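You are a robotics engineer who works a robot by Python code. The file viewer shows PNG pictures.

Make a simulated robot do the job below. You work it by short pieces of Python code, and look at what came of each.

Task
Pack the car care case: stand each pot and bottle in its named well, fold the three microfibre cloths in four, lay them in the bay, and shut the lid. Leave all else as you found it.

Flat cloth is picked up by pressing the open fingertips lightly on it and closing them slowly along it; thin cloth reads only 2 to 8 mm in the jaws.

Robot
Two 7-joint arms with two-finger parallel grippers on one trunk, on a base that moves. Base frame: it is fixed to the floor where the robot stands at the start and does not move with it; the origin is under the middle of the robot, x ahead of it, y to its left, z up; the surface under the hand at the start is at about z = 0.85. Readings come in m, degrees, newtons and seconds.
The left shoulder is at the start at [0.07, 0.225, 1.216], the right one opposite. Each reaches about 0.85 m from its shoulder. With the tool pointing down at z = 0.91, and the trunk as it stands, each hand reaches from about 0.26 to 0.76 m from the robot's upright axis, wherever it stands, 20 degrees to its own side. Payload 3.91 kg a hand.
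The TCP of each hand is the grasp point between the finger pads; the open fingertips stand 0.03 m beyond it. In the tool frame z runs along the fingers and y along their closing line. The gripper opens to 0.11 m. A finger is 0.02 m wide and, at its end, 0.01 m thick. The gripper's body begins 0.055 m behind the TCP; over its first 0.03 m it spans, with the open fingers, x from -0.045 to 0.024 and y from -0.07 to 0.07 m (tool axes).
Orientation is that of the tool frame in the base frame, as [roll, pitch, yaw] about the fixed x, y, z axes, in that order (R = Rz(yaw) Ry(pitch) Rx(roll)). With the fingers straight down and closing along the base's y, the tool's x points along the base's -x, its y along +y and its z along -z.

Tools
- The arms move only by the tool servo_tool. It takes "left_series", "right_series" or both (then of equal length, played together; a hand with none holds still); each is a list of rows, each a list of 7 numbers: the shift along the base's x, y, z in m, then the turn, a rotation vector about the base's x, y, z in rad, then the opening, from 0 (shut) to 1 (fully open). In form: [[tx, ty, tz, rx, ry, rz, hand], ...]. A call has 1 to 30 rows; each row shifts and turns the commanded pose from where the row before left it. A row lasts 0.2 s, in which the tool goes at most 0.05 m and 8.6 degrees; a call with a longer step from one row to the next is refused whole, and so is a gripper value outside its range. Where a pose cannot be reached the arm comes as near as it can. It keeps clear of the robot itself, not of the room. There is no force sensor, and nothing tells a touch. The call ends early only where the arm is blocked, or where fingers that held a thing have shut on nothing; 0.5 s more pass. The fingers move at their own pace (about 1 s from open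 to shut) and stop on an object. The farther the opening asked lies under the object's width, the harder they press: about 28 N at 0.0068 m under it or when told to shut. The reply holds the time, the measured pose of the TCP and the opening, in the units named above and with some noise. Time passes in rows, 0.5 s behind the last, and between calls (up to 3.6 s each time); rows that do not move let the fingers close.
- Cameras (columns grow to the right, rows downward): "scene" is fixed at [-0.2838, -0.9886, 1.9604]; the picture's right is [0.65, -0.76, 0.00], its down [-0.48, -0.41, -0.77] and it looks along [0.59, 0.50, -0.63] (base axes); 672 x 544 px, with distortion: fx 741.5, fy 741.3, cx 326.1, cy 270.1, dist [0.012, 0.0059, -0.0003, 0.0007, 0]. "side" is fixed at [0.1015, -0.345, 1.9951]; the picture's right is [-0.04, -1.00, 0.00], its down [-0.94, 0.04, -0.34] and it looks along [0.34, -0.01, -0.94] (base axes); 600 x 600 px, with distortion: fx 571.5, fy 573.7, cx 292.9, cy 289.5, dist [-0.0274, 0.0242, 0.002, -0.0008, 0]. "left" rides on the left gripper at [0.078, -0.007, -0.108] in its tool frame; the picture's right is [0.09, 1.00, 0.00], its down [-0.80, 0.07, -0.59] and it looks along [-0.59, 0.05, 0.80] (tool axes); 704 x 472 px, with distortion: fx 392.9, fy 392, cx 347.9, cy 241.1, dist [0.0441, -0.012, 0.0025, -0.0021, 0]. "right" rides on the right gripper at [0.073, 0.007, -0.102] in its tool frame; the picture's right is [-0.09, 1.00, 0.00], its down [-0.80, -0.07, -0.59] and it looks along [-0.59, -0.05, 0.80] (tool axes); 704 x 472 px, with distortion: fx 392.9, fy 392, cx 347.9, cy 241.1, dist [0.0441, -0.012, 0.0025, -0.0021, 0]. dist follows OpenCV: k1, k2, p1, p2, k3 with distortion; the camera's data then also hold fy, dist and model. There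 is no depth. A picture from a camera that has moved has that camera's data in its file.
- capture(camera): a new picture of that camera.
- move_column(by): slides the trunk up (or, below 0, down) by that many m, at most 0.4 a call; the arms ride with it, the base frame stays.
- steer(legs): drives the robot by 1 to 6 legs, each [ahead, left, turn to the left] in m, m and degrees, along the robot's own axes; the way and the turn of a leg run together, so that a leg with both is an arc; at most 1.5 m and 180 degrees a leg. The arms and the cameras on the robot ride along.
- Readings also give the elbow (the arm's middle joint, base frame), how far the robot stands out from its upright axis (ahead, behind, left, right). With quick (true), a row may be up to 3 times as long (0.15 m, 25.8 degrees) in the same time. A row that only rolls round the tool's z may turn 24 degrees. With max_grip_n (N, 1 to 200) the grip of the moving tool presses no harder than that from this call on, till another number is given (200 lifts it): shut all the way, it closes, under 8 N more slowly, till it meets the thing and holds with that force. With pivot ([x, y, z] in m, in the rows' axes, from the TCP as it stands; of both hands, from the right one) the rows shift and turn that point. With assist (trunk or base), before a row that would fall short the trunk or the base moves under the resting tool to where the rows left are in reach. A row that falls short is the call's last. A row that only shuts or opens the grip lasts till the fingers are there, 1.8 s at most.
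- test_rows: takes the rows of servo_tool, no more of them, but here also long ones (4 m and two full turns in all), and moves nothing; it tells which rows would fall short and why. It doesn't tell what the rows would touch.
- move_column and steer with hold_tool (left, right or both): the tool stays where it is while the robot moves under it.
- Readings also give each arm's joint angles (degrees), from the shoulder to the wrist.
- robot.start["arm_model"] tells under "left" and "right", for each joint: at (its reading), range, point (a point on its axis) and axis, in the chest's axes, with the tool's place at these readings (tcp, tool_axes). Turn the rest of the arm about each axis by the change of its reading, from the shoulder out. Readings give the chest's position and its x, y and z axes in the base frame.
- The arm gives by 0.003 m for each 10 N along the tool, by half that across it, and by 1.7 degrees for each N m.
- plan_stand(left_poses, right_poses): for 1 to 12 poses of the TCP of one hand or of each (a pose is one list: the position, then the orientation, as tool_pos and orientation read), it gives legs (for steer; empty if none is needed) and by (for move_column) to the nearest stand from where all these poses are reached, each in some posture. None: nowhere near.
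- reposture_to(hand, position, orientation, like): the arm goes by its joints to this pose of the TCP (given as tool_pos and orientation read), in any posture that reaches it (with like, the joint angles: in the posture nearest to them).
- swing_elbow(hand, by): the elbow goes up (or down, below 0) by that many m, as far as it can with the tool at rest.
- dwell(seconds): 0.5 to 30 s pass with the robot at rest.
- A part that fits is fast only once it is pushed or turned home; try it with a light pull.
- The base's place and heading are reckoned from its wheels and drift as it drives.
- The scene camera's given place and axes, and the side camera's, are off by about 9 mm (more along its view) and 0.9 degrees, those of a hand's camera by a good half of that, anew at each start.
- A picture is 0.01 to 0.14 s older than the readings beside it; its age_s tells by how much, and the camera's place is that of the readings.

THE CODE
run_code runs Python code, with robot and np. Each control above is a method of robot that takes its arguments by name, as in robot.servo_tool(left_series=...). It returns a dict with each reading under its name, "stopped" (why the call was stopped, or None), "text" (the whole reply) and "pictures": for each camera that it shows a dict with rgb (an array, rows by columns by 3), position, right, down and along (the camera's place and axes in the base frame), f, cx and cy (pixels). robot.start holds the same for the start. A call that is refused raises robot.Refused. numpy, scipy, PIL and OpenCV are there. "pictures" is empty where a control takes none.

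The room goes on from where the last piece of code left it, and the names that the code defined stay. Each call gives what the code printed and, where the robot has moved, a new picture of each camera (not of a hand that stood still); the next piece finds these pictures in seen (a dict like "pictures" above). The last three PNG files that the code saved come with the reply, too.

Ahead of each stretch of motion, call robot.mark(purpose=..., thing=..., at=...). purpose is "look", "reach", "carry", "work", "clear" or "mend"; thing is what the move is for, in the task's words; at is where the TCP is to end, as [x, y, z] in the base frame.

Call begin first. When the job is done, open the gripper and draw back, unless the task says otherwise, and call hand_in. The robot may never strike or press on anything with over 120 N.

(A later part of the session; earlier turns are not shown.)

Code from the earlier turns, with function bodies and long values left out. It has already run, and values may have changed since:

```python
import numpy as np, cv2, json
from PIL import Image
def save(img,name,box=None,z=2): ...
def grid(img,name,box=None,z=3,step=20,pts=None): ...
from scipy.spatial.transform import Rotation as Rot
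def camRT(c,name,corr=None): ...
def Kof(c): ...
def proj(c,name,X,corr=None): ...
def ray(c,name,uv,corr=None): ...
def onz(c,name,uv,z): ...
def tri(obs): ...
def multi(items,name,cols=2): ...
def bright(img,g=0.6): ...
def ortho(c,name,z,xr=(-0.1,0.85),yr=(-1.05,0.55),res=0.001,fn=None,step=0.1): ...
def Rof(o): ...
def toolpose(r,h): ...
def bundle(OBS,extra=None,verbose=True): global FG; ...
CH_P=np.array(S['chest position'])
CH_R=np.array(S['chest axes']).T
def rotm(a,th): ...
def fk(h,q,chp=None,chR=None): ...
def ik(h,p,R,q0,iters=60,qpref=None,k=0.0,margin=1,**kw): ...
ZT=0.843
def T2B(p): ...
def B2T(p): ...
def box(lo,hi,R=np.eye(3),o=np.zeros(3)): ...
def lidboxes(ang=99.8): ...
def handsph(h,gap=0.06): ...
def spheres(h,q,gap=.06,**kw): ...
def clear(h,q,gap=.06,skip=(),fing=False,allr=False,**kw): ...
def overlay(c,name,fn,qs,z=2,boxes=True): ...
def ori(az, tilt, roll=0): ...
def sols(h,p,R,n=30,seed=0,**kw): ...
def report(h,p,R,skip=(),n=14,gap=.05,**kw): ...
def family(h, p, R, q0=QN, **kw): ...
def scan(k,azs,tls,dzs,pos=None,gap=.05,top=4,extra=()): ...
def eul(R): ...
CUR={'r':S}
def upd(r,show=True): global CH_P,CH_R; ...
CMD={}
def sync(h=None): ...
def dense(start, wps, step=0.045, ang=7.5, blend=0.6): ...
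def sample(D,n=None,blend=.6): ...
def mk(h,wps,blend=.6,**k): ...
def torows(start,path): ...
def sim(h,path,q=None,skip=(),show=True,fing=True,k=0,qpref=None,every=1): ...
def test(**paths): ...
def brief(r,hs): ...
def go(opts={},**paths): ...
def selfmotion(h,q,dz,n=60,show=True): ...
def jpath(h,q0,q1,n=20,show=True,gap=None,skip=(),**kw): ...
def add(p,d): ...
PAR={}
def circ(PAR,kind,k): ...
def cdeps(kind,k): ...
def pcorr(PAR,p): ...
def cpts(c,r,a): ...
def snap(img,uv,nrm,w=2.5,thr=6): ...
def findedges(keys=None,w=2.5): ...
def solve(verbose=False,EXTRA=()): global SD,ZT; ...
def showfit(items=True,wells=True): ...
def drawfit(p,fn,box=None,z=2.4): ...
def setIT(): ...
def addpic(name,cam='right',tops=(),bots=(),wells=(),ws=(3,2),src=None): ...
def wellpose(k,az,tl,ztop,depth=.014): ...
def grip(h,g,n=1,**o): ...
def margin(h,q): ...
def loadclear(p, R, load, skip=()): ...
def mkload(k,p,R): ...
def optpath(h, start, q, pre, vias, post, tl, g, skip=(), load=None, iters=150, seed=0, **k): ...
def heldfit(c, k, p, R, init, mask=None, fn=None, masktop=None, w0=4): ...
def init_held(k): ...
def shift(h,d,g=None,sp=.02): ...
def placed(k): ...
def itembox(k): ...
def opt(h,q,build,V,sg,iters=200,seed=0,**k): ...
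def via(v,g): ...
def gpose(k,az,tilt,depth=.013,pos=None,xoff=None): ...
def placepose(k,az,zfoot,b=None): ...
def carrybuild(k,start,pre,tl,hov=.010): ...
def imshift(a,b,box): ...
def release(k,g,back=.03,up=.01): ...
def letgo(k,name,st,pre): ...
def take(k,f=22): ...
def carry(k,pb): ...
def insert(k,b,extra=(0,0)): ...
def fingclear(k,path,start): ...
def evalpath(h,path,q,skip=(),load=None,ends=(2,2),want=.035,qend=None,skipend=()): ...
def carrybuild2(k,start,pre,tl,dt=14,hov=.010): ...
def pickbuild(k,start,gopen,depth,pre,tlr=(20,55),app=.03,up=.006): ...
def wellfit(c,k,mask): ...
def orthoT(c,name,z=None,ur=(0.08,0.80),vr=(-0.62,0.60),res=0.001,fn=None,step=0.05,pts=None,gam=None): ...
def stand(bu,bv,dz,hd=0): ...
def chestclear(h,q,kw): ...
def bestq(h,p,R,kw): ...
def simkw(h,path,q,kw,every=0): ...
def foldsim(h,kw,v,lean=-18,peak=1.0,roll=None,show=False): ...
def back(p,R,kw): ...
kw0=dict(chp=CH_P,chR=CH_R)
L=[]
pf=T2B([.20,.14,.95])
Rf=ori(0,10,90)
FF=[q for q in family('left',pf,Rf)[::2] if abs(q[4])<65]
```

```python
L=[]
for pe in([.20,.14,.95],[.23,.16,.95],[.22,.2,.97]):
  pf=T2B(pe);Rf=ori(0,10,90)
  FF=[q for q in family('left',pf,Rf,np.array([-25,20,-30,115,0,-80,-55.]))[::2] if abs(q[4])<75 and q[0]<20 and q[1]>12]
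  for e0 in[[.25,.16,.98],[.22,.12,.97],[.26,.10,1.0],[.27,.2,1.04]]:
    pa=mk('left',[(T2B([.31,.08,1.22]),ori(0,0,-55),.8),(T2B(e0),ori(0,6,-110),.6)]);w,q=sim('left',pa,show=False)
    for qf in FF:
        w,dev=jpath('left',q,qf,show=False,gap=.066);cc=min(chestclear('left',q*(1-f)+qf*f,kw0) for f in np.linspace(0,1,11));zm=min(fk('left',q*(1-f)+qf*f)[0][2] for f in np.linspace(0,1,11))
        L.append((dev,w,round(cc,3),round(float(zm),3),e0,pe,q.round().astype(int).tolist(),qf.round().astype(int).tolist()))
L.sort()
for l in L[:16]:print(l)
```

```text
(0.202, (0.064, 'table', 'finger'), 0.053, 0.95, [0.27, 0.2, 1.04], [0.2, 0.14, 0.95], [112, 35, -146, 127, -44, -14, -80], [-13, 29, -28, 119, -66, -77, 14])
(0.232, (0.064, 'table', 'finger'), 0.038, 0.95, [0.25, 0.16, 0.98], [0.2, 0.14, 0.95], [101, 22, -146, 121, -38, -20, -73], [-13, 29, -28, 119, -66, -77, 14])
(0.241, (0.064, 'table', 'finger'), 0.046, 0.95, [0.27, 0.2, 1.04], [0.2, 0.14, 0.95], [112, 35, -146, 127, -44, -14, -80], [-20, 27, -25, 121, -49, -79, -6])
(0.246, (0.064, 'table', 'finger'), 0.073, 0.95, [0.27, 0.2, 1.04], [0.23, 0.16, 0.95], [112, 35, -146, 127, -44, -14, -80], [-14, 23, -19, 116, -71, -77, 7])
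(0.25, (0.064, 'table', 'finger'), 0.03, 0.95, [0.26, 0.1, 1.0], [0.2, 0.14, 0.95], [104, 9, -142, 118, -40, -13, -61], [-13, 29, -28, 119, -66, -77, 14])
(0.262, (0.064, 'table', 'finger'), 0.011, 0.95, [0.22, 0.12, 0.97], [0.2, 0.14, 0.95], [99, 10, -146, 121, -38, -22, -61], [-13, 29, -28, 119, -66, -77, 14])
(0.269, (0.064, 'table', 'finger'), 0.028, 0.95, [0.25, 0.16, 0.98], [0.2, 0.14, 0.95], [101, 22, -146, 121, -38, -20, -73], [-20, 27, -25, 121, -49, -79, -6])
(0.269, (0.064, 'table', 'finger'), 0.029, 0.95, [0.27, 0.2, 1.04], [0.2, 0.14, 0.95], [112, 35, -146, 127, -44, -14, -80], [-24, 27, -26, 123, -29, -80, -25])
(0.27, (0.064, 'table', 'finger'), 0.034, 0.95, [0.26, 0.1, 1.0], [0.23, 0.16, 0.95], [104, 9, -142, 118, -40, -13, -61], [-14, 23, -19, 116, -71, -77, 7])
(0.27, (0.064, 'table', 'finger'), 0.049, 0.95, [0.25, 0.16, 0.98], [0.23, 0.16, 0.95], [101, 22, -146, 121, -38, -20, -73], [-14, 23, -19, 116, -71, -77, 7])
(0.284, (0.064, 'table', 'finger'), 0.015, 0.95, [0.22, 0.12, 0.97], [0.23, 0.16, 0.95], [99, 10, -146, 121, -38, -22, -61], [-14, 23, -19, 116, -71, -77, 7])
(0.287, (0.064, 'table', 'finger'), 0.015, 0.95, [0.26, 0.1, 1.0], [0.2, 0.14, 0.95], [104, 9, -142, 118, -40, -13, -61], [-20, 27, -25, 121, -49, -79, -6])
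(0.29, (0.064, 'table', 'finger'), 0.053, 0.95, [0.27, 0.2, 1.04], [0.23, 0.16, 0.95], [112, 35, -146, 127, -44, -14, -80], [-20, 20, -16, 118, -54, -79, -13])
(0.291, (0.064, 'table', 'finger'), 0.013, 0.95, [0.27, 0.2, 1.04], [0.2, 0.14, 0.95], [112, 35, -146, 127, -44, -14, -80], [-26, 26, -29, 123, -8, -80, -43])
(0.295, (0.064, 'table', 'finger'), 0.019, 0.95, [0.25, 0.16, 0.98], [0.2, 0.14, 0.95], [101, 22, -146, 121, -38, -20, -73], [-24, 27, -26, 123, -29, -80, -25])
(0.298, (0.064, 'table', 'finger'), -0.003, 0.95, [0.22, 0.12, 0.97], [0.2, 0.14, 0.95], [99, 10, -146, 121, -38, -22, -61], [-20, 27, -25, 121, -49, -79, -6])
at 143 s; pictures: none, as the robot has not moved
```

```python
for e0,tl,ro in[([.27,.15,.975],22,-180),([.25,.15,.96],18,-200),([.27,.15,.96],20,-230)]:
    pa=mk('left',[(T2B([.33,.05,1.28]),ori(0,0,ro*.35),.85),(T2B([.30,.11,1.11]),ori(0,8,ro*.7),.7),(T2B(e0),ori(0,tl,ro),.6)],ang=8.2);w,q=sim('left',pa,every=9);test(left=pa);w,q=selfmotion('left',q,-.335);print(w,q.round(),B2T(fk('left',q)[2][3]))
```

```text
0 [ 0.365 -0.009  1.458] [ 163   -5 -136   87  -35   76 -170] elb [0.09 0.2  1.71] (0.294, 'sheet', 'finger') 
9 [0.326 0.057 1.259] [ 141   14 -126  115  -50   35 -101] elb [0.19 0.3  1.65] (0.181, 'shelf', 'finger') 
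18 [0.291 0.122 1.069] [ 113   21 -137  126  -46  -15  -33] elb [0.26 0.34 1.52] (0.183, 'shelf', 'cam') 
24 [0.27  0.15  0.975] [  93   23 -142  121  -41  -43   -3] elb [0.27 0.35 1.43] (0.095, 'table', 'finger') 
test: every row is in reach
[  90.   27. -139.  121.  -43.  -45.   -7.] [0.27 0.37 1.41] (0.162, 'table', 'body')
[  79.   38. -125.  120.  -49.  -49.  -17.] [0.23 0.41 1.37] (0.162, 'table', 'body')
[  66.   45. -110.  120.  -53.  -54.  -27.] [0.2  0.44 1.33] (0.162, 'table', 'body')
[ 51.  48. -94. 120. -55. -58. -36.] [0.16 0.45 1.29] (0.162, 'table', 'body')
[ 37.  50. -79. 120. -56. -62. -46.] [0.12 0.46 1.26] (0.162, 'table', 'body')
[ 22.  48. -63. 120. -54. -65. -57.] [0.08 0.45 1.23] (0.162, 'table', 'body')
[  9.  46. -50. 120. -49. -69. -70.] [0.04 0.44 1.21] (0.162, 'table', 'body')
[ -1.  42. -41. 121. -40. -71. -86.] [0.   0.43 1.19] (0.162, 'table', 'body')
[  -9.   39.  -36.  122.  -27.  -73. -104.] [-0.03  0.42  1.19] (0.162, 'table', 'body')
[ -14.   35.  -34.  123.  -12.  -74. -121.] [-0.05  0.41  1.18] (0.162, 'table', 'body')
[ -18.   32.  -34.  123.    4.  -74. -139.] [-0.07  0.39  1.17] (0.162, 'table', 'body')
[ -20.   27.  -34.  122.   20.  -73. -156.] [-0.08  0.37  1.16] (0.162, 'table', 'body')
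[ -21.   22.  -34.  122.   32.  -72. -171.] [-0.09  0.34  1.16] (0.162, 'table', 'body')
(0.162, 'table', 'body') [ -21.   22.  -34.  122.   32.  -72. -171.] [-0.0937  0.3448  1.1573]
0 [ 0.365 -0.009  1.458] [ 163   -5 -136   86  -35   76 -170] elb [0.09 0.2  1.71] (0.294, 'sheet', 'finger') 
9 [0.329 0.052 1.276] [ 142   14 -125  113  -51   38 -101] elb [0.18 0.3  1.65] (0.184, 'shelf', 'finger') 
18 [0.296 0.113 1.097] [ 117   21 -133  125  -50   -5  -29] elb [0.25 0.33 1.54] (0.174, 'shelf', 'cam') 
26 [0.25 0.15 0.96] [  89   25 -141  120  -41  -42   15] elb [0.27 0.35 1.41] (0.076, 'table', 'finger') 
test: every row is in reach
[  86.   29. -137.  120.  -44.  -43.   11.] [0.26 0.37 1.39] (0.145, 'table', 'body')
[  75.   39. -123.  120.  -50.  -48.    1.] [0.23 0.41 1.35] (0.145, 'table', 'body')
[  61.   45. -108.  119.  -54.  -52.   -8.] [0.19 0.44 1.31] (0.145, 'table', 'body')
[ 47.  48. -92. 119. -57. -57. -16.] [0.15 0.45 1.28] (0.145, 'table', 'body')
[ 32.  49. -76. 119. -59. -61. -25.] [0.11 0.45 1.25] (0.145, 'table', 'body')
[ 18.  47. -60. 119. -58. -65. -36.] [0.07 0.45 1.22] (0.145, 'table', 'body')
[  5.  43. -47. 119. -54. -69. -49.] [0.03 0.44 1.2 ] (0.145, 'table', 'body')
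[ -5.  39. -37. 120. -45. -72. -66.] [-0.01  0.42  1.19] (0.145, 'table', 'body')
[-13.  36. -32. 121. -32. -74. -83.] [-0.05  0.41  1.18] (0.145, 'table', 'body')
[ -18.   33.  -31.  122.  -17.  -74. -100.] [-0.07  0.39  1.17] (0.145, 'table', 'body')
[ -21.   29.  -31.  122.   -0.  -75. -118.] [-0.09  0.38  1.17] (0.145, 'table', 'body')
[ -23.   26.  -32.  122.   16.  -75. -135.] [-0.1   0.36  1.17] (0.145, 'table', 'body')
[ -24.   21.  -33.  121.   31.  -74. -152.] [-0.11  0.34  1.16] (0.145, 'table', 'body')
[ -25.   14.  -33.  120.   45.  -72. -170.] [-0.12  0.3   1.15] (0.145, 'table', 'body')
(0.145, 'table', 'body') [ -25.   14.  -33.  120.   45.  -72. -170.] [-0.116   0.3016  1.1522]
0 [ 0.365 -0.009  1.459] [ 163   -5 -136   86  -35   76 -170] elb [0.09 0.2  1.71] (0.294, 'sheet', 'finger') 
9 [0.334 0.043 1.301] [ 144   12 -124  110  -53   43 -103] elb [0.18 0.29 1.66] (0.192, 'shelf', 'finger') 
18 [0.306 0.097 1.147] [ 122   22 -128  124  -54    6  -30] elb [0.24 0.34 1.57] (0.178, 'shelf', 'cam') 
27 [0.276 0.142 0.991] [  94   28 -137  121  -45  -36   30] elb [0.27 0.37 1.43] (0.104, 'table', 'finger') 
30 [0.27 0.15 0.96] [  87   28 -137  118  -42  -43   39] elb [0.26 0.37 1.4 ] (0.071, 'table', 'finger') 
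test: every row is in reach
[  83.   32. -133.  118.  -44.  -44.   36.] [0.25 0.39 1.38] (0.138, 'table', 'body')
[  71.   41. -118.  117.  -49.  -49.   26.] [0.22 0.42 1.34] (0.138, 'table', 'body')
[  58.   46. -103.  117.  -53.  -54.   17.] [0.18 0.44 1.3 ] (0.138, 'table', 'body')
[ 43.  48. -87. 117. -54. -58.   7.] [0.14 0.45 1.27] (0.138, 'table', 'body')
[ 29.  48. -71. 117. -54. -62.  -3.] [0.1  0.45 1.24] (0.138, 'table', 'body')
[ 15.  46. -56. 117. -52. -66. -15.] [0.06 0.44 1.22] (0.138, 'table', 'body')
[  3.  42. -44. 118. -46. -69. -29.] [0.02 0.43 1.2 ] (0.138, 'table', 'body')
[ -6.  38. -37. 119. -35. -71. -46.] [-0.02  0.42  1.18] (0.138, 'table', 'body')
[-13.  34. -33. 119. -21. -73. -64.] [-0.05  0.4   1.17] (0.138, 'table', 'body')
[-17.  30. -32. 120.  -6. -73. -81.] [-0.07  0.38  1.17] (0.138, 'table', 'body')
[-20.  26. -32. 120.   9. -73. -99.] [-0.08  0.36  1.16] (0.138, 'table', 'body')
[ -22.   21.  -32.  119.   25.  -73. -116.] [-0.1   0.34  1.16] (0.138, 'table', 'body')
[ -23.   14.  -31.  118.   38.  -71. -135.] [-0.11  0.3   1.15] (0.138, 'table', 'body')
[ -25.    4.  -28.  118.   49.  -68. -153.] [-0.12  0.25  1.15] (0.138, 'table', 'body')
(0.138, 'table', 'body') [ -25.    4.  -28.  118.   49.  -68. -153.] [-0.1181  0.2544  1.1467]
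at 143 s; pictures: scene, side
```

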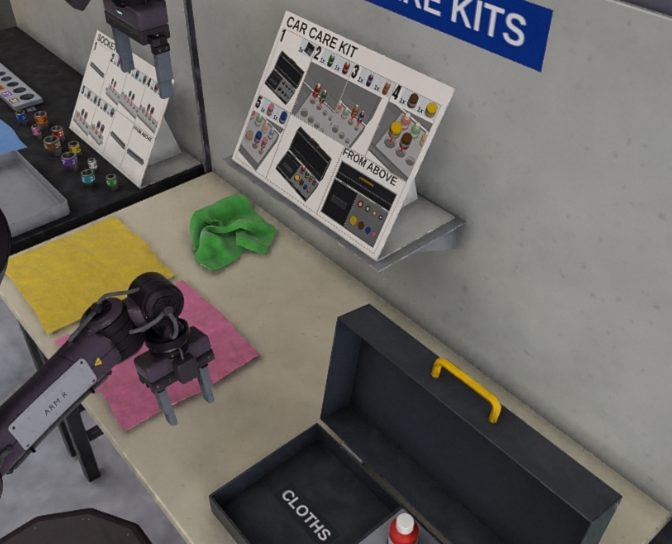

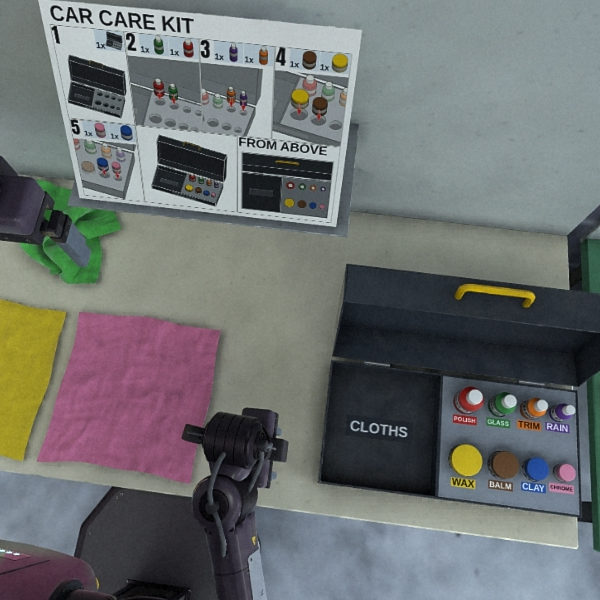

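```python
import inspect
S=robot.capture(camera='side')['pictures']['side'];C=robot.capture(camera='scene')['pictures']['scene']
orthoT(S,'side',ur=(0.05,0.80),vr=(-0.9,0.60),res=0.00125,fn='a.png')
Image.fromarray(C['rgb']).resize((1344,1088),Image.BICUBIC).save('b.png')
```

```text
at 143 s; pictures: a.png, b.png
```

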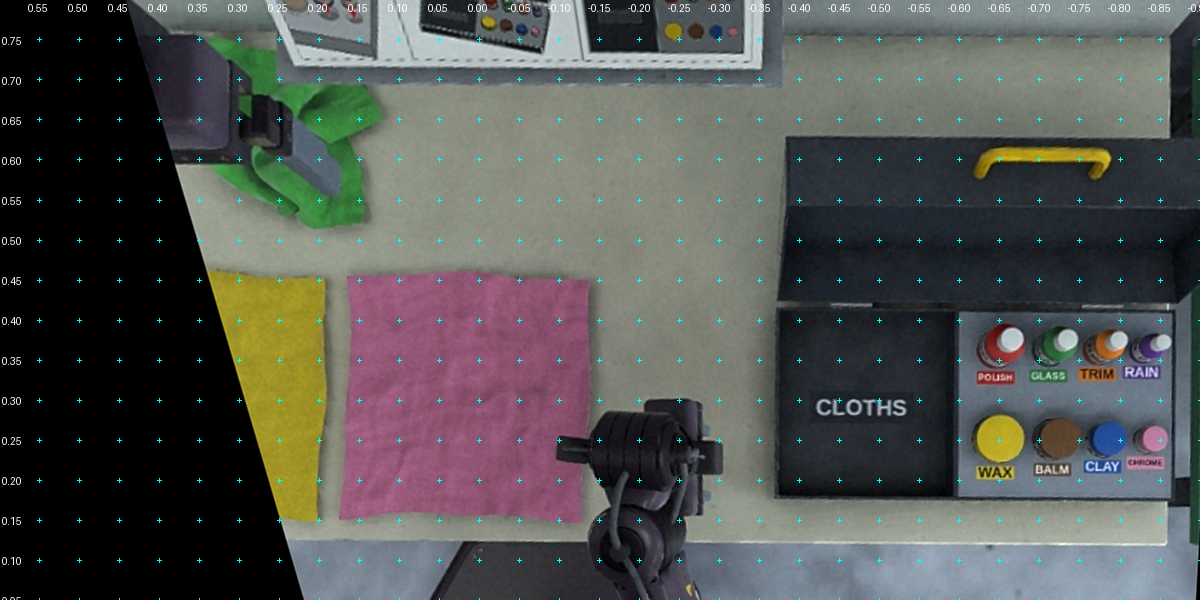

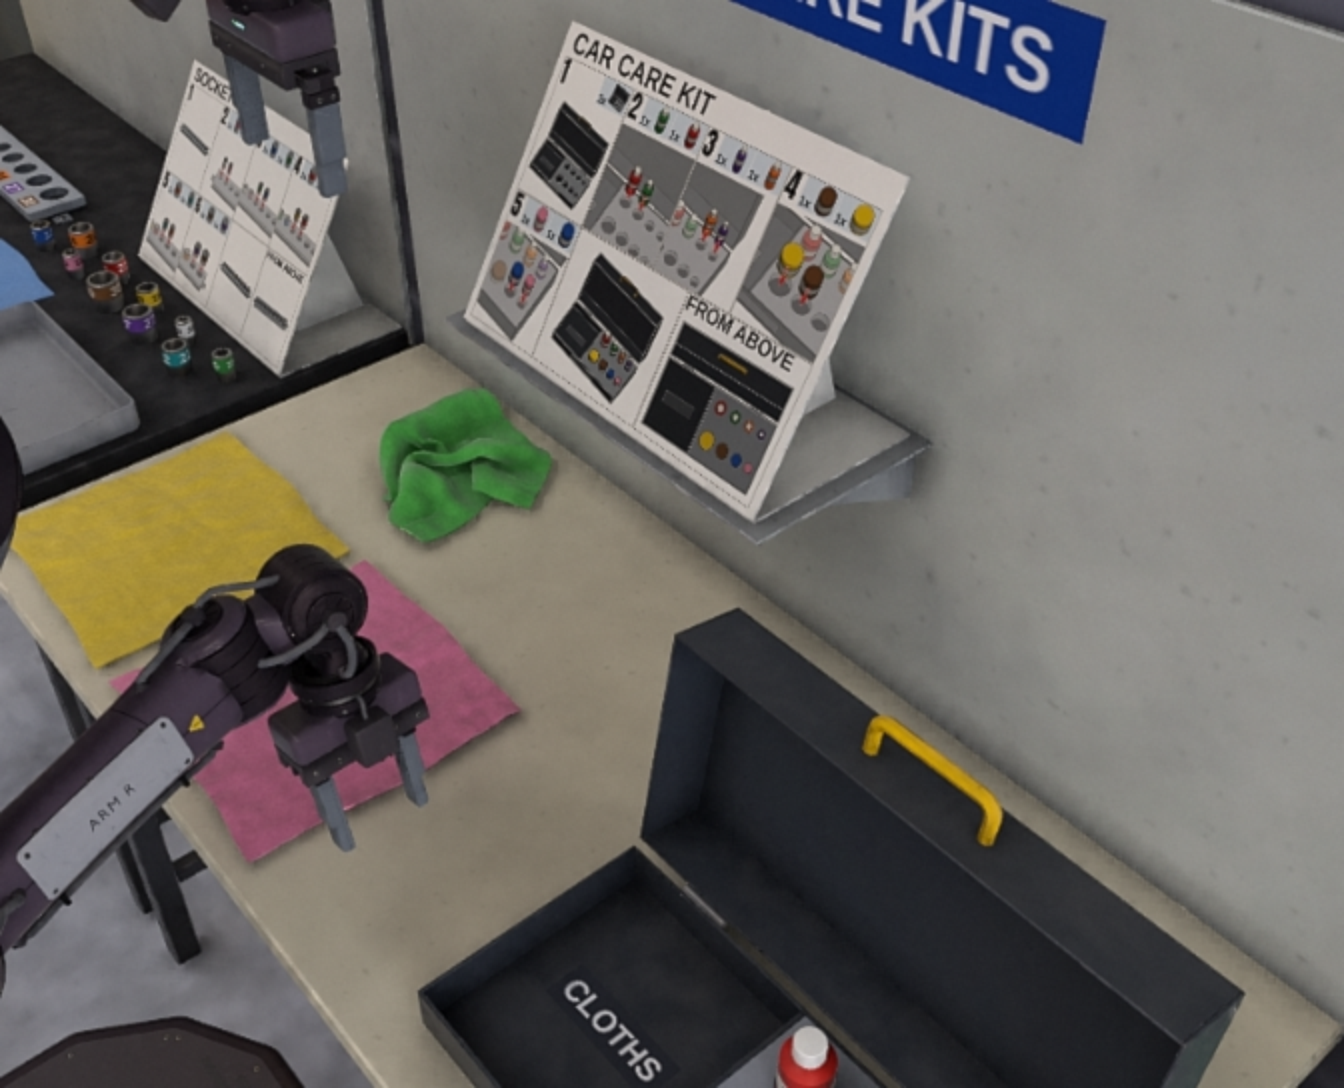

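```python
ro=-200
pl=mk('left',[(T2B([.33,.05,1.28]),ori(0,0,ro*.35),.85),(T2B([.30,.11,1.11]),ori(0,8,ro*.7),.7),(T2B([.25,.15,.96]),ori(0,18,ro),.6)],ang=8.2)
print(len(pl));w,q=sim('left',pl,every=3);print(w)
test(left=pl)
print(selfmotion('left',q,-.23))
print(CUR['r']['text'])
```

```text
27
0 [ 0.365 -0.009  1.458] [ 163   -5 -136   86  -35   76 -170] elb [0.09 0.2  1.71] (0.294, 'sheet', 'finger') 
3 [0.354 0.01  1.402] [ 158    2 -130   96  -44   64 -151] elb [0.12 0.23 1.7 ] (0.258, 'sheet', 'finger') 
6 [0.342 0.031 1.339] [ 150    9 -126  105  -49   51 -126] elb [0.15 0.27 1.68] (0.216, 'shelf', 'finger') 
9 [0.329 0.052 1.276] [ 142   14 -125  113  -51   38 -101] elb [0.18 0.3  1.65] (0.184, 'shelf', 'finger') 
12 [0.319 0.072 1.216] [ 134   18 -126  120  -51   24  -76] elb [0.21 0.32 1.62] (0.177, 'shelf', 'finger') 
15 [0.308 0.093 1.157] [ 126   20 -129  124  -51    9  -52] elb [0.23 0.33 1.58] (0.19, 'shelf', 'body') 
18 [0.296 0.113 1.097] [ 117   21 -133  125  -50   -5  -29] elb [0.25 0.33 1.54] (0.174, 'shelf', 'cam') 
21 [0.276 0.13  1.037] [ 106   23 -137  125  -47  -22   -8] elb [0.27 0.34 1.49] (0.156, 'table', 'finger') 
24 [0.256 0.146 0.977] [  93   24 -140  122  -43  -38   10] elb [0.27 0.35 1.43] (0.094, 'table', 'finger') 
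26 [0.25 0.15 0.96] [  89   25 -141  120  -41  -42   15] elb [0.27 0.35 1.41] (0.076, 'table', 'finger') 
(0.076, 'table', 'finger')
test: every row is in reach
[  86.   29. -137.  120.  -44.  -43.   11.] [0.26 0.37 1.39] (0.145, 'table', 'body')
[  75.   39. -123.  120.  -50.  -48.    1.] [0.23 0.41 1.35] (0.145, 'table', 'body')
[  61.   45. -108.  119.  -54.  -52.   -8.] [0.19 0.44 1.31] (0.145, 'table', 'body')
[ 47.  48. -92. 119. -57. -57. -16.] [0.15 0.45 1.28] (0.145, 'table', 'body')
[ 32.  49. -76. 119. -59. -61. -25.] [0.11 0.45 1.25] (0.145, 'table', 'body')
[ 18.  47. -60. 119. -58. -65. -36.] [0.07 0.45 1.22] (0.145, 'table', 'body')
[  5.  43. -47. 119. -54. -69. -49.] [0.03 0.44 1.2 ] (0.145, 'table', 'body')
[ -5.  39. -37. 120. -45. -72. -66.] [-0.01  0.42  1.19] (0.145, 'table', 'body')
[-13.  36. -32. 121. -32. -74. -83.] [-0.05  0.41  1.18] (0.145, 'table', 'body')
((0.145, 'table', 'body'), array([-14.5528,  34.6653, -31.65  , 121.2191, -26.8818, -73.9618, -88.7685]))
time: 142.7
left_tool_pos: [0.359, -0.0701, 1.4614]
left_orientation: [179.9, -0.2, 170.3]
left_finger_gap: 0.11
left_joint angles: [163.9, -4.5, -136.2, 86.8, -34.9, 76.1, -170.7]
left_elbow: [0.121, 0.185, 1.708]
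right_tool_pos: [0.1627, -0.3074, 1.0349]
right_orientation: [180.0, 12.1, 81.0]
right_finger_gap: 0.0589
right_joint angles: [-30.9, 23.0, -5.6, 133.9, 20.8, -103.5, 85.7]
right_elbow: [-0.187, -0.298, 1.178]
trunk travel left (down, up): [-0.921, 0.019]
robot x, y, heading: [-0.0741, 0.0324, -9.7]
stands out: [0.49, 0.26, 0.28, 0.41]
chest position: [-0.0716, 0.0261, 1.4258]
chest axes: [[0.9858, -0.168, -0.0026], [0.168, 0.9858, 0.0012], [0.0024, -0.0017, 1.0]]
at 143 s; pictures: scene, side
```

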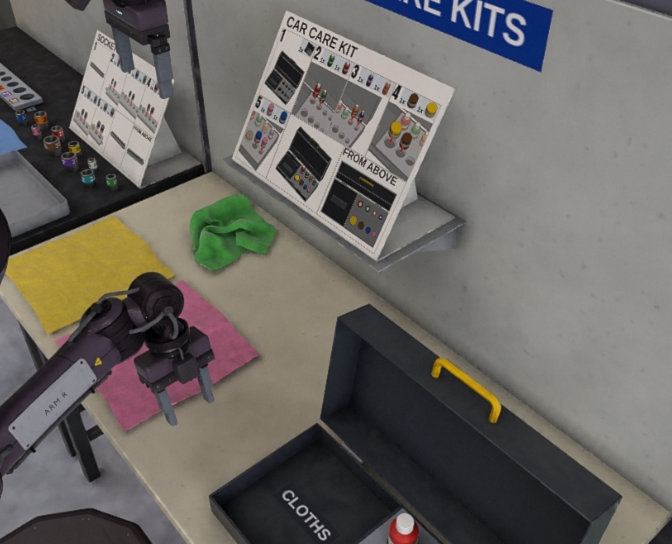

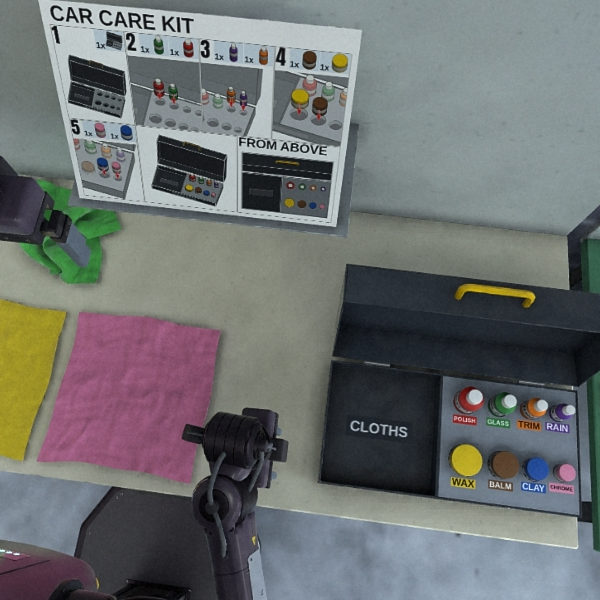

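```python
robot.mark(purpose='reach',thing='pink microfibre cloth',at=T2B([.17,.138,.88]).round(3).tolist())
r=go(left=pl)
print(r['left_joint angles'],r['left_elbow'])
print(selfmotion('left',np.array(r['left_joint angles']),-.23))
```

```text
left T [0.2467 0.1514 0.961 ] err mm [-3.   1.9  1. ] deg 0.3 gap 0.0667 q [  78   37 -127  121  -49  -47    4] elb [0.24 0.41 1.36] (0.148, 'table', 'body')
t 149.2 chest [-0.0718, 0.0276, 1.4256] stopped None {'stopped': None, 'text': "time: 149.2\nleft_tool_pos: [0.2683, 0.1086, 0.961]\nleft_orientation: [173.7, -16.6, 11.6]\nleft_finger_gap: 0.0667\nleft_joint angles: [78.1, 36.7, -127.1, 120.7, -48.8, -46.9, 4.4]\nleft_elbow: [0.299, 0.362, 1.362]\nright_tool_pos: [0.1624, -0.3065, 1.0359]\nright_orientation: [179.9, 12.2, 81.0]\nright_finger_gap: 0.0589\nright_joint angles: [-31.0, 23.0, -5.5, 134.0, 20.8, -103.5, 85.7]\nright_elbow: [-0.187, -0.298, 1.178]\nleft joints allow a turn about the tool's z of: [190.0, -360.0]\ntrunk travel left (down, up): [-0.921, 0.019]\nrobot x, y, heading: [-0.074, 0.0324, -9.7]\nstands out: [0.39, 0.26, 0.47, 0.41]\nchest position: [-0.0718, 0.0276, 1.4256]\nchest axes: [[0.9858, -0.168, -0.0023], [0.168, 0.9858, 0.0002], [0.0022, -0.0006, 1.0]]", 'time': 149.2, 'left_tool_pos': [0.2683, 0.1086, 0.961], 'left_orientation': [173.7, -16.6, 11.6], 'left_finger_gap': 0.0667, 'left_joint angles': [78.1, 36.7, -127.1, 120.7, -48.8, -46.9, 4.4], 'left_elbow': [0.299, 0.362, 1.362], 'right_tool_pos': [0.1624, -0.3065, 1.0359], 'right_orientation': [179.9, 12.2, 81.0], 'right_finger_gap': 0.0589, 'right_joint angles': [-31.0, 23.0, -5.5, 134.0, 20.8, -103.5, 85.7], 'right_elbow': [-0.187, -0.298, 1.178], "left joints allow a turn about the tool's z of": [190.0, -360.0], 'trunk travel left (down, up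)': [-0.921, 0.019], 'robot x, y, heading': [-0.074, 0.0324, -9.7], 'stands out': [0.39, 0.26, 0.47, 0.41], 'chest position': [-0.0718, 0.0276, 1.4256], 'chest axes': [[0.9858, -0.168, -0.0023], [0.168, 0.9858, 0.0002], [0.0022, -0.0006, 1.0]]}
[78.1, 36.7, -127.1, 120.7, -48.8, -46.9, 4.4] [0.299, 0.362, 1.362]
[  74.   40. -122.  121.  -51.  -48.    1.] [0.22 0.42 1.35] (0.148, 'table', 'body')
[  60.   46. -107.  120.  -55.  -53.   -8.] [0.18 0.44 1.31] (0.148, 'table', 'body')
[ 46.  49. -91. 120. -58. -57. -16.] [0.15 0.45 1.28] (0.148, 'table', 'body')
[ 31.  49. -75. 120. -59. -61. -25.] [0.11 0.46 1.25] (0.148, 'table', 'body')
[ 17.  47. -59. 120. -59. -65. -35.] [0.07 0.45 1.22] (0.148, 'table', 'body')
[  4.  44. -46. 120. -55. -69. -49.] [0.02 0.44 1.2 ] (0.148, 'table', 'body')
[ -6.  40. -37. 121. -46. -72. -65.] [-0.02  0.42  1.19] (0.148, 'table', 'body')
[-14.  36. -32. 122. -32. -74. -82.] [-0.05  0.41  1.18] (0.148, 'table', 'body')
[ -19.   33.  -30.  123.  -17.  -75. -100.] [-0.07  0.4   1.18] (0.148, 'table', 'body')
[ -22.   30.  -31.  123.   -1.  -75. -117.] [-0.09  0.38  1.17] (0.148, 'table', 'body')
[ -23.   26.  -32.  123.   15.  -75. -134.] [-0.1   0.37  1.17] (0.148, 'table', 'body')
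[ -25.   22.  -33.  122.   31.  -74. -151.] [-0.11  0.34  1.16] (0.148, 'table', 'body')
[ -26.   15.  -33.  121.   45.  -72. -170.] [-0.12  0.31  1.15] (0.148, 'table', 'body')
((0.148, 'table', 'body'), array([ -25.7341,   14.1324,  -32.735 ,  120.9651,   45.9296,  -71.8189, -171.    ]))
at 149 s; pictures: scene, left, side
```

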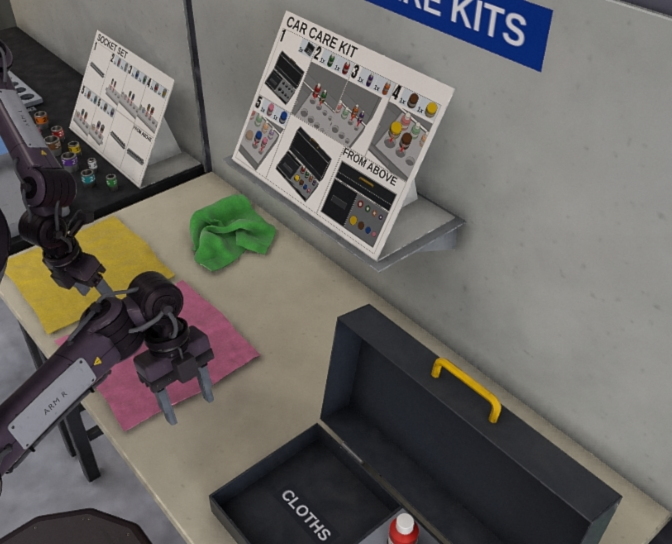

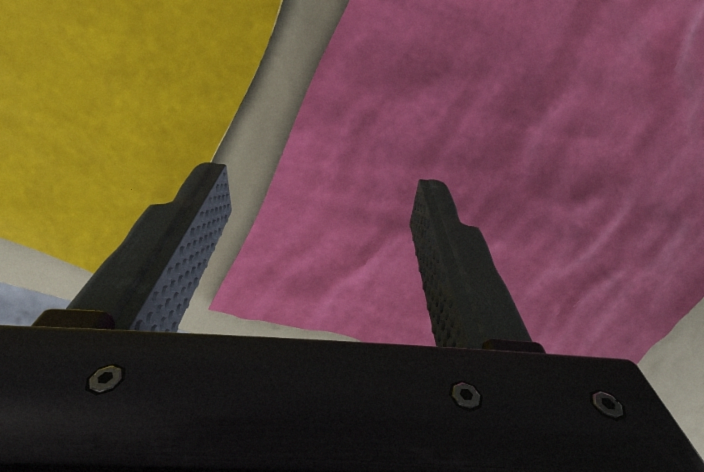

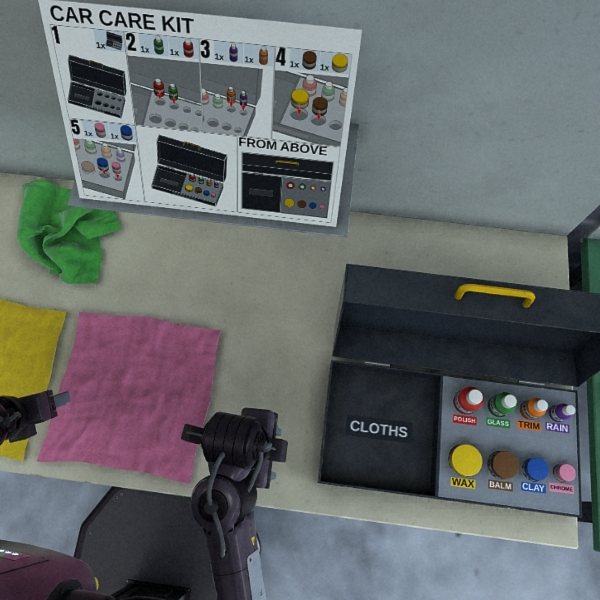

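```python
def brief(r,hs):
    for h in hs:
        p,R=toolpose(r,h);q=np.array(r[h+'_joint angles'])
        print(h,'T',B2T(p).round(4),'err mm',(B2T(p-CMD[h][0])*1000).round(1),'deg %.1f'%np.degrees(Rot.from_matrix(R@CMD[h][1].T).magnitude()),'gap',r[h+'_finger_gap'],'q',q.round().astype(int),'elb',B2T(r[h+'_elbow']).round(2))
    print('t',r['time'],'chest',r['chest position'],'stopped',r['stopped'])
L0=seen['left'];S0=seen['side']
orthoT(L0,'left',ur=(0.10,0.40),vr=(-0.15,0.33),res=0.0004,fn='a.png',step=.02,gam=.7)
orthoT(S0,'side',ur=(0.42,0.80),vr=(0.02,0.42),res=0.0005,fn='b.png',step=.05,gam=.8)
```

```text
at 149 s; pictures: a.png, b.png
```

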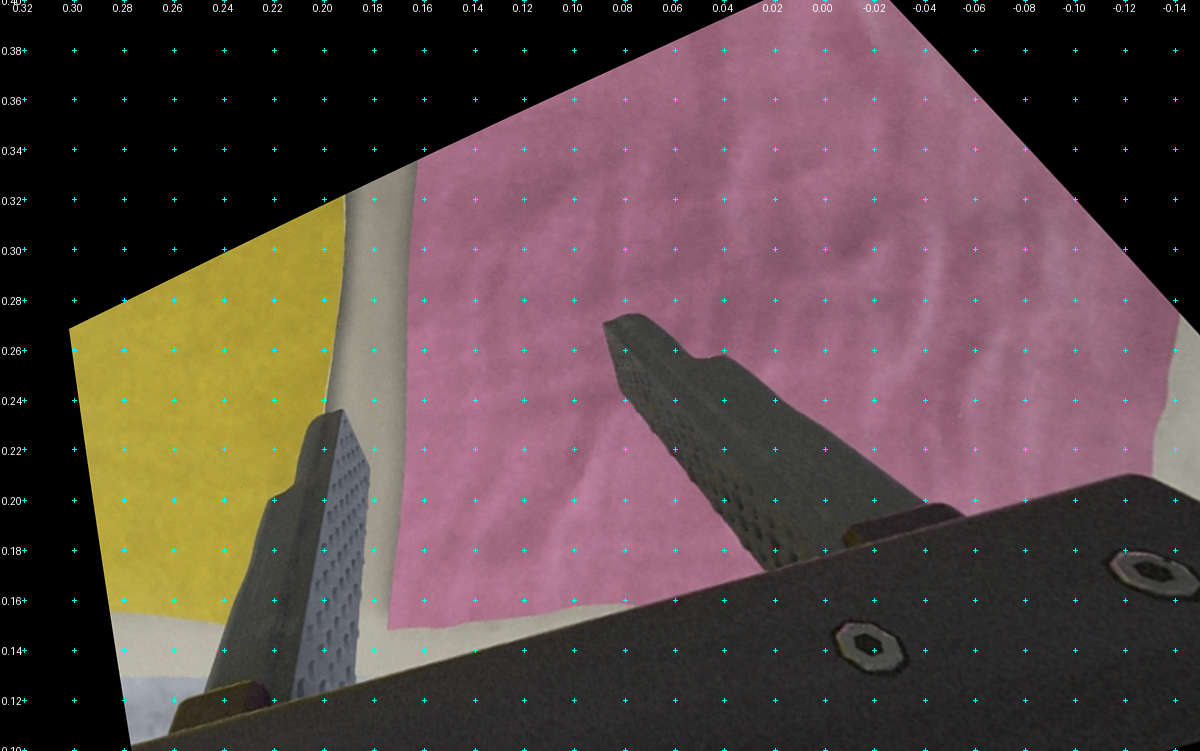

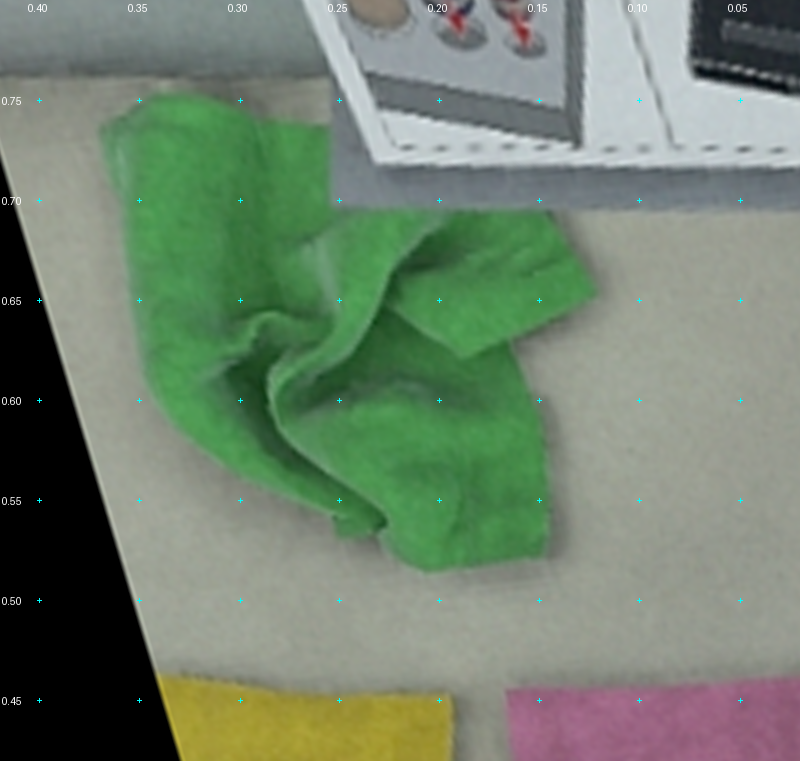

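```python
def foldpath(p0,v,u1,roll=90,peak=1.0,lean=-18,z1=.89,g=0,v1=None):
    v1=v if v1 is None else v1
    u0=p0[0];w=[]
    for f,zf,t in [(0.0,.25,0),(.12,.62,0),(.32,.92,.2),(.55,1,.5),(.78,.75,.8),(.93,.35,1),(1,0,1)]:
        zb=p0[2]+(z1-p0[2])*f
        w.append((T2B([u0+(u1-u0)*f,v+(v1-v)*f,zb+(peak-zb)*zf]),ori(0,lean*t,roll),g,.03))
    return w
kw=dict(chp=CH_P,chR=CH_R)
qL=np.array(CUR['r']['left_joint angles'])
for dz in [0,-.08,-.14,-.175]:
    q=qL if dz==0 else selfmotion('left',qL,dz,show=False)[1]
    pa=mk('left',[(T2B([.21,.148,.925]),ori(0,8,-245),.55),(T2B([.187,.146,.895]),ori(0,0,90),.5),(T2B([.187,.146,.881]),ori(0,0,90),.5,.01)])
    a=simkw('left',pa,q,kw);print(dz,a[0],a[1],a[2].round())
    pf=sample(dense(pa[-1],foldpath([.187,.146,.881],.146,.40)))
    b=simkw('left',pf,a[2],kw,every=4);print('   fold',b[0],b[1])
qR=np.array(CUR['r']['right_joint angles'])
pa=mk('right',[(T2B([.195,-.13,.94]),ori(0,0,90),.5),(T2B([.187,-.103,.895]),ori(0,0,90),.5),(T2B([.187,-.103,.881]),ori(0,0,90),.5,.01)])
a=simkw('right',pa,qR,kw,every=3);print(a[0],a[1],a[2].round())
pf=sample(dense(pa[-1],foldpath([.187,-.103,.881],-.103,.40)))
b=simkw('right',pf,a[2],kw,every=4);print('   fold',b[0],b[1])
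```

```text
0 margin 21 chest 0.086 err 0.000 (0.085, 'table', 'body') [  56.   37. -112.  106.  -53.  -37.   62.]
   0 [0.187 0.146 0.885] [  56   38 -112  107  -54  -37   62] [0.2  0.41 1.28] 0.110 
   4 [0.235 0.146 0.974] [  67   40 -104  114  -71  -26   71] [0.21 0.42 1.33] 0.131 
   8 [0.339 0.146 0.979] [  72   29 -100   84  -77   -3   56] [0.25 0.37 1.34] 0.227 
   12 [0.398 0.146 0.894] [  66    7 -108   38  -73   10   34] [0.26 0.26 1.3 ] 0.212 
   13 [0.4   0.146 0.89 ] [  65    6 -109   36  -73   11   33] [0.26 0.25 1.29] 0.210 
   fold margin 7 chest 0.098 err 0.000 (0.034, 'shelf', 'j5')
-0.08 margin 17 chest 0.081 err 0.000 (0.085, 'table', 'body') [ 27.  42. -76. 104. -64. -50.  45.]
   0 [0.187 0.146 0.885] [ 27  42 -76 105 -65 -50  46] [0.11 0.43 1.22] 0.107 
   4 [0.235 0.146 0.974] [ 49  41 -83 112 -82 -34  67] [0.18 0.42 1.27] 0.130 
   8 [0.339 0.146 0.979] [ 65  29 -90  82 -83 -10  53] [0.24 0.37 1.31] 0.223 
   12 [0.398 0.146 0.894] [ 62   7 -98  35 -77   2  29] [0.26 0.26 1.28] 0.209 
   13 [0.4   0.146 0.89 ] [ 62   6 -98  32 -77   2  28] [0.26 0.25 1.28] 0.207 
   fold margin 1 chest 0.095 err 0.000 (0.034, 'shelf', 'j5')
-0.14 margin 10 chest 0.078 err 0.000 (0.085, 'table', 'body') [ -5.  30. -36. 104. -67. -68.  17.]
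   0 [0.187 0.146 0.885] [ -6  29 -35 104 -70 -69  19] [-0.02  0.38  1.16] 0.092 
   4 [0.235 0.146 0.974] [ -16  -22   10  112  -78 -109  -27] [-0.07  0.13  1.15] -0.015 
   8 [0.339 0.146 0.979] [   4  -13    3   92  -35 -114  -56] [0.03 0.17 1.14] 0.008 
   12 [0.398 0.146 0.894] [ 22  -6  -1  57 -31 -98 -55] [0.12 0.21 1.16] 0.084 
   13 [0.4   0.146 0.89 ] [ 22  -6  -1  56 -31 -97 -55] [0.12 0.21 1.16] 0.087 
   fold margin 1 chest -0.017 err 0.008 (0.073, 'table', 'body')
-0.175 margin 24 chest 0.049 err 0.000 (0.085, 'table', 'body') [-24.  16. -20. 109. -28. -79. -37.]
   0 [0.187 0.146 0.885] [-25  16 -20 109 -28 -80 -37] [-0.11  0.32  1.15] 0.054 
   4 [0.235 0.146 0.974] [ -22   -3   -8  117  -34 -100  -50] [-0.1   0.22  1.14] 0.004 
   8 [0.339 0.146 0.979] [   4  -11    0   93  -29 -113  -59] [0.03 0.18 1.13] 0.008 
   12 [0.398 0.146 0.894] [ 21  -6  -2  58 -26 -99 -59] [0.12 0.21 1.15] 0.081 
   13 [0.4   0.146 0.89 ] [ 22  -6  -2  57 -25 -98 -59] [0.12 0.21 1.16] 0.084 
   fold margin 2 chest -0.006 err 0.000 (0.073, 'table', 'body')
   0 [ 0.211 -0.271  1.031] [ -30   22   -6  133   21 -103   85] [-0.13 -0.32  1.18] 0.067 
   3 [ 0.2   -0.173  0.968] [-29  17 -20 125  21 -94  94] [-0.13 -0.29  1.16] 0.015 
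   6 [ 0.187 -0.104  0.89 ] [-27  11 -28 110  21 -81  99] [-0.13 -0.26  1.15] 0.025 
   8 [ 0.187 -0.103  0.881] [-27  10 -28 108  21 -80  98] [-0.13 -0.25  1.15] 0.028 
margin 11 chest 0.009 err 0.000 (0.085, 'table', 'body') [-27.  10. -28. 108.  21. -80.  98.]
   0 [ 0.187 -0.103  0.885] [-27  11 -28 109  21 -80  99] [-0.13 -0.25  1.15] 0.026 
   4 [ 0.235 -0.103  0.974] [ -16   12  -29  117   22 -100   99] [-0.08 -0.26  1.14] 0.004 
   8 [ 0.339 -0.103  0.979] [   6    0  -20   93   18 -112   92] [ 0.04 -0.2   1.13] 0.027 
   12 [ 0.398 -0.103  0.894] [ 21  -7 -12  59  16 -98  88] [ 0.11 -0.17  1.15] 0.073 
   13 [ 0.4   -0.103  0.89 ] [ 21  -7 -12  57  16 -97  88] [ 0.12 -0.17  1.16] 0.075 
   fold margin 3 chest 0.001 err 0.000 (0.069, 'shelf', 'j6')
at 149 s; pictures: none, as the robot has not moved
```

```python
G0=.06/.11
def tipT(u,v,zt,R): # TCP position for a fingertip-centre point
    return T2B([u,v,zt])-R[:,2]*.03
Rp=ori(0,3,90)
DL=dense(CMD['left'],[(T2B([.205,.149,.925]),ori(0,8,-245),G0),(tipT(.177,.148,ZT+.012,Rp),Rp,G0,.02)],ang=8)
DR=dense(CMD['right'],[(T2B([.19,-.135,.945]),Rp,G0),(tipT(.178,-.102,ZT+.012,Rp),Rp,G0,.02)])
n=int(np.ceil(max(DL[0][-1],DR[0][-1])+2.4));pl=sample(DL,n);pr=sample(DR,n);print(n)
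test(left=pl,right=pr)
print(sim('left',pl,show=False),sim('right',pr,show=False))
robot.mark(purpose='reach',thing='pink microfibre cloth',at=pr[-1][0].round(3).tolist())
r=go(dict(max_grip_n=200),left=pl,right=pr)
```

```text
12
test: every row is in reach
((0.01, 'table', 'finger'), array([  55.856 ,   39.3992, -113.404 ,  110.7374,  -51.6896,  -42.33  ,   62.6684])) ((0.01, 'table', 'finger'), array([-28.7806,  14.3644, -30.9671, 112.2147,  23.0885, -76.9437, 100.7577]))
left T [0.1717 0.1501 0.8929] err mm [-3.7  2.1  1.7] deg 0.2 gap 0.0608 q [  56   40 -114  112  -51  -43   63] elb [0.19 0.42 1.29]
right T [ 0.1754 -0.1022  0.8918] err mm [-1.1 -0.2  0.6] deg 0.2 gap 0.0589 q [-29  15 -32 112  24 -77 101] elb [-0.13 -0.28  1.16]
t 152.7 chest [-0.072, 0.0285, 1.4264] stopped None
at 153 s; pictures: scene, right, left, side
```

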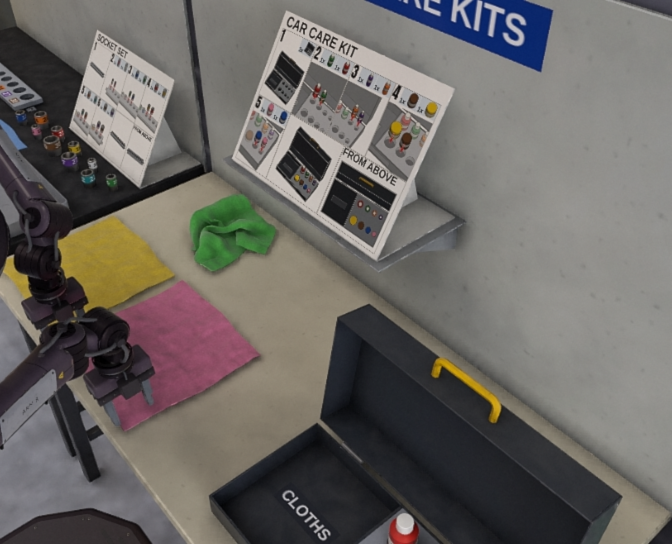

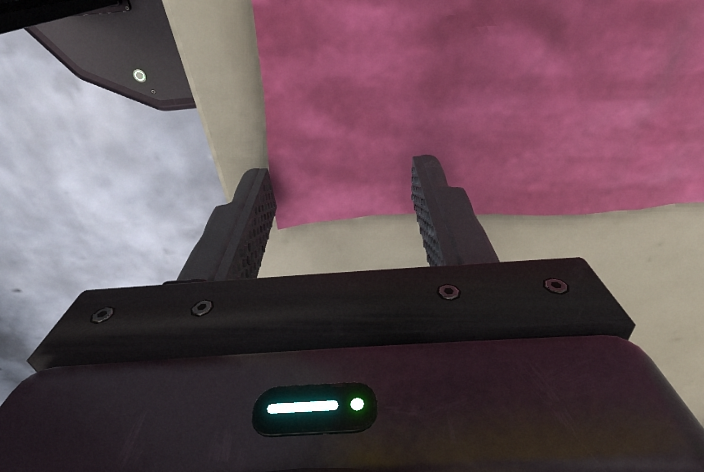

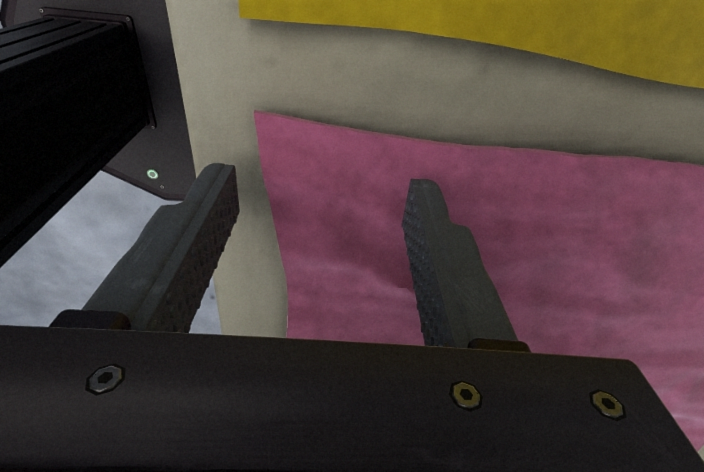

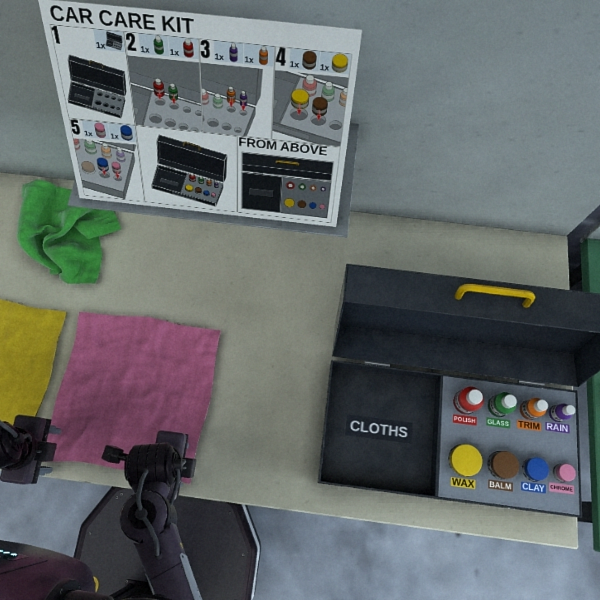

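```python
L1=seen['left'];R1=seen['right']
multi([(bright(L0['rgb']),(190,285,240,335),10,10),(bright(L1['rgb']),(230,90,280,140),10,10),(bright(R1['rgb']),(255,200,305,250),10,10)],'a.png',cols=3)
a=orthoT(L1,'left',ur=(0.12,0.26),vr=(0.08,0.22),res=0.00025,step=.01,gam=.7);b=orthoT(R1,'right',ur=(0.12,0.26),vr=(-0.17,-0.03),res=0.00025,step=.01,gam=.7)
o=Image.new('RGB',(a.width+b.width,a.height));o.paste(a,(0,0));o.paste(b,(a.width,0));o.save('b.png')
print(B2T(tri([(L0,'left',(209.5,310)),(L1,'left',(254.5,111.5))])))
```

```text
[0.1495 0.1748 0.8545]
at 153 s; pictures: a.png, b.png
```

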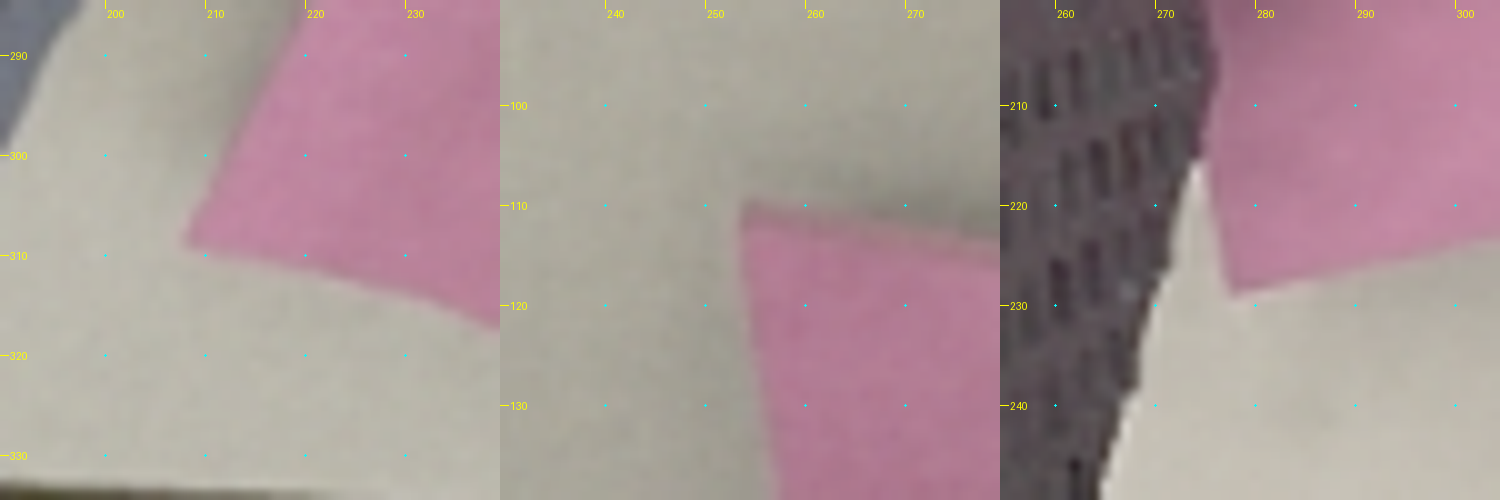

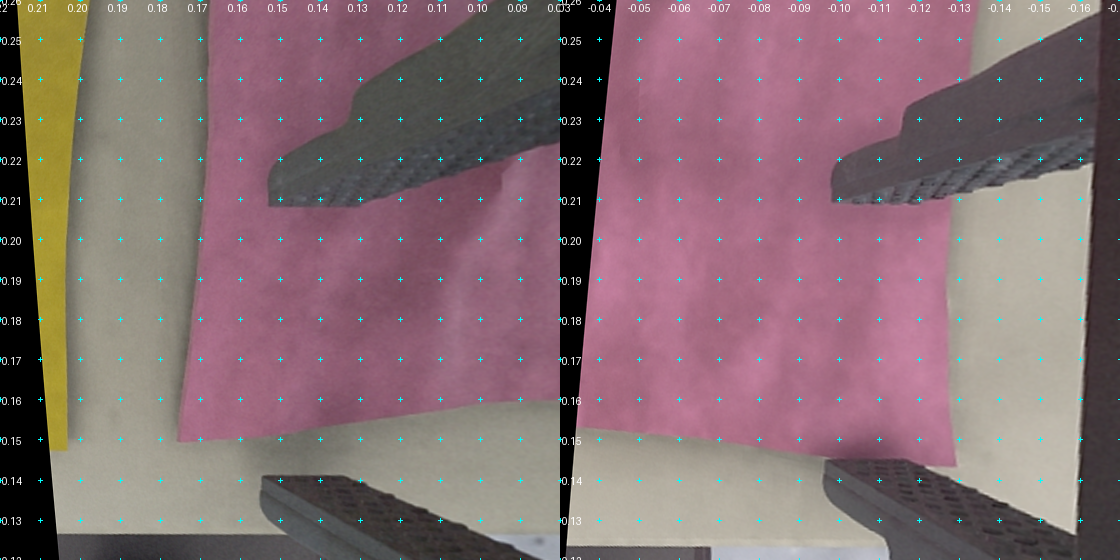

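```python
for h in ['left','right']:
    CMD[h][0]=toolpose(CUR['r'],h)[0]
Rp=ori(0,2,90)
pl=mk('left',[(tipT(.178,.148,ZT+.0008,Rp),Rp,G0,.006)],blend=.4)
pr=sample(dense(CMD['right'],[(tipT(.1718,-.102,ZT+.0008,Rp),Rp,G0,.006)]),len(pl),blend=.4)
r=go(left=pl,right=pr)
def tip(h):
    p,R=toolpose(CUR['r'],h);return B2T(p+R[:,2]*.03)-[0,0,ZT]
print(tip('left').round(4),tip('right').round(4))
```

```text
left T [0.1768 0.1485 0.8814] err mm [-0.1  0.5  1.3] deg 0.1 gap 0.0605 q [  56   39 -114  109  -50  -41   61] elb [0.19 0.41 1.28]
right T [ 0.1704 -0.1012  0.8807] err mm [-0.3  0.8  0.6] deg 0.3 gap 0.0589 q [-29  14 -31 110  23 -76 101] elb [-0.14 -0.27  1.16]
t 153.8 chest [-0.0726, 0.0287, 1.4266] stopped None
[0.1779 0.1485 0.0021] [ 0.1716 -0.1013  0.0015]
at 154 s; pictures: scene, right, left, side
```

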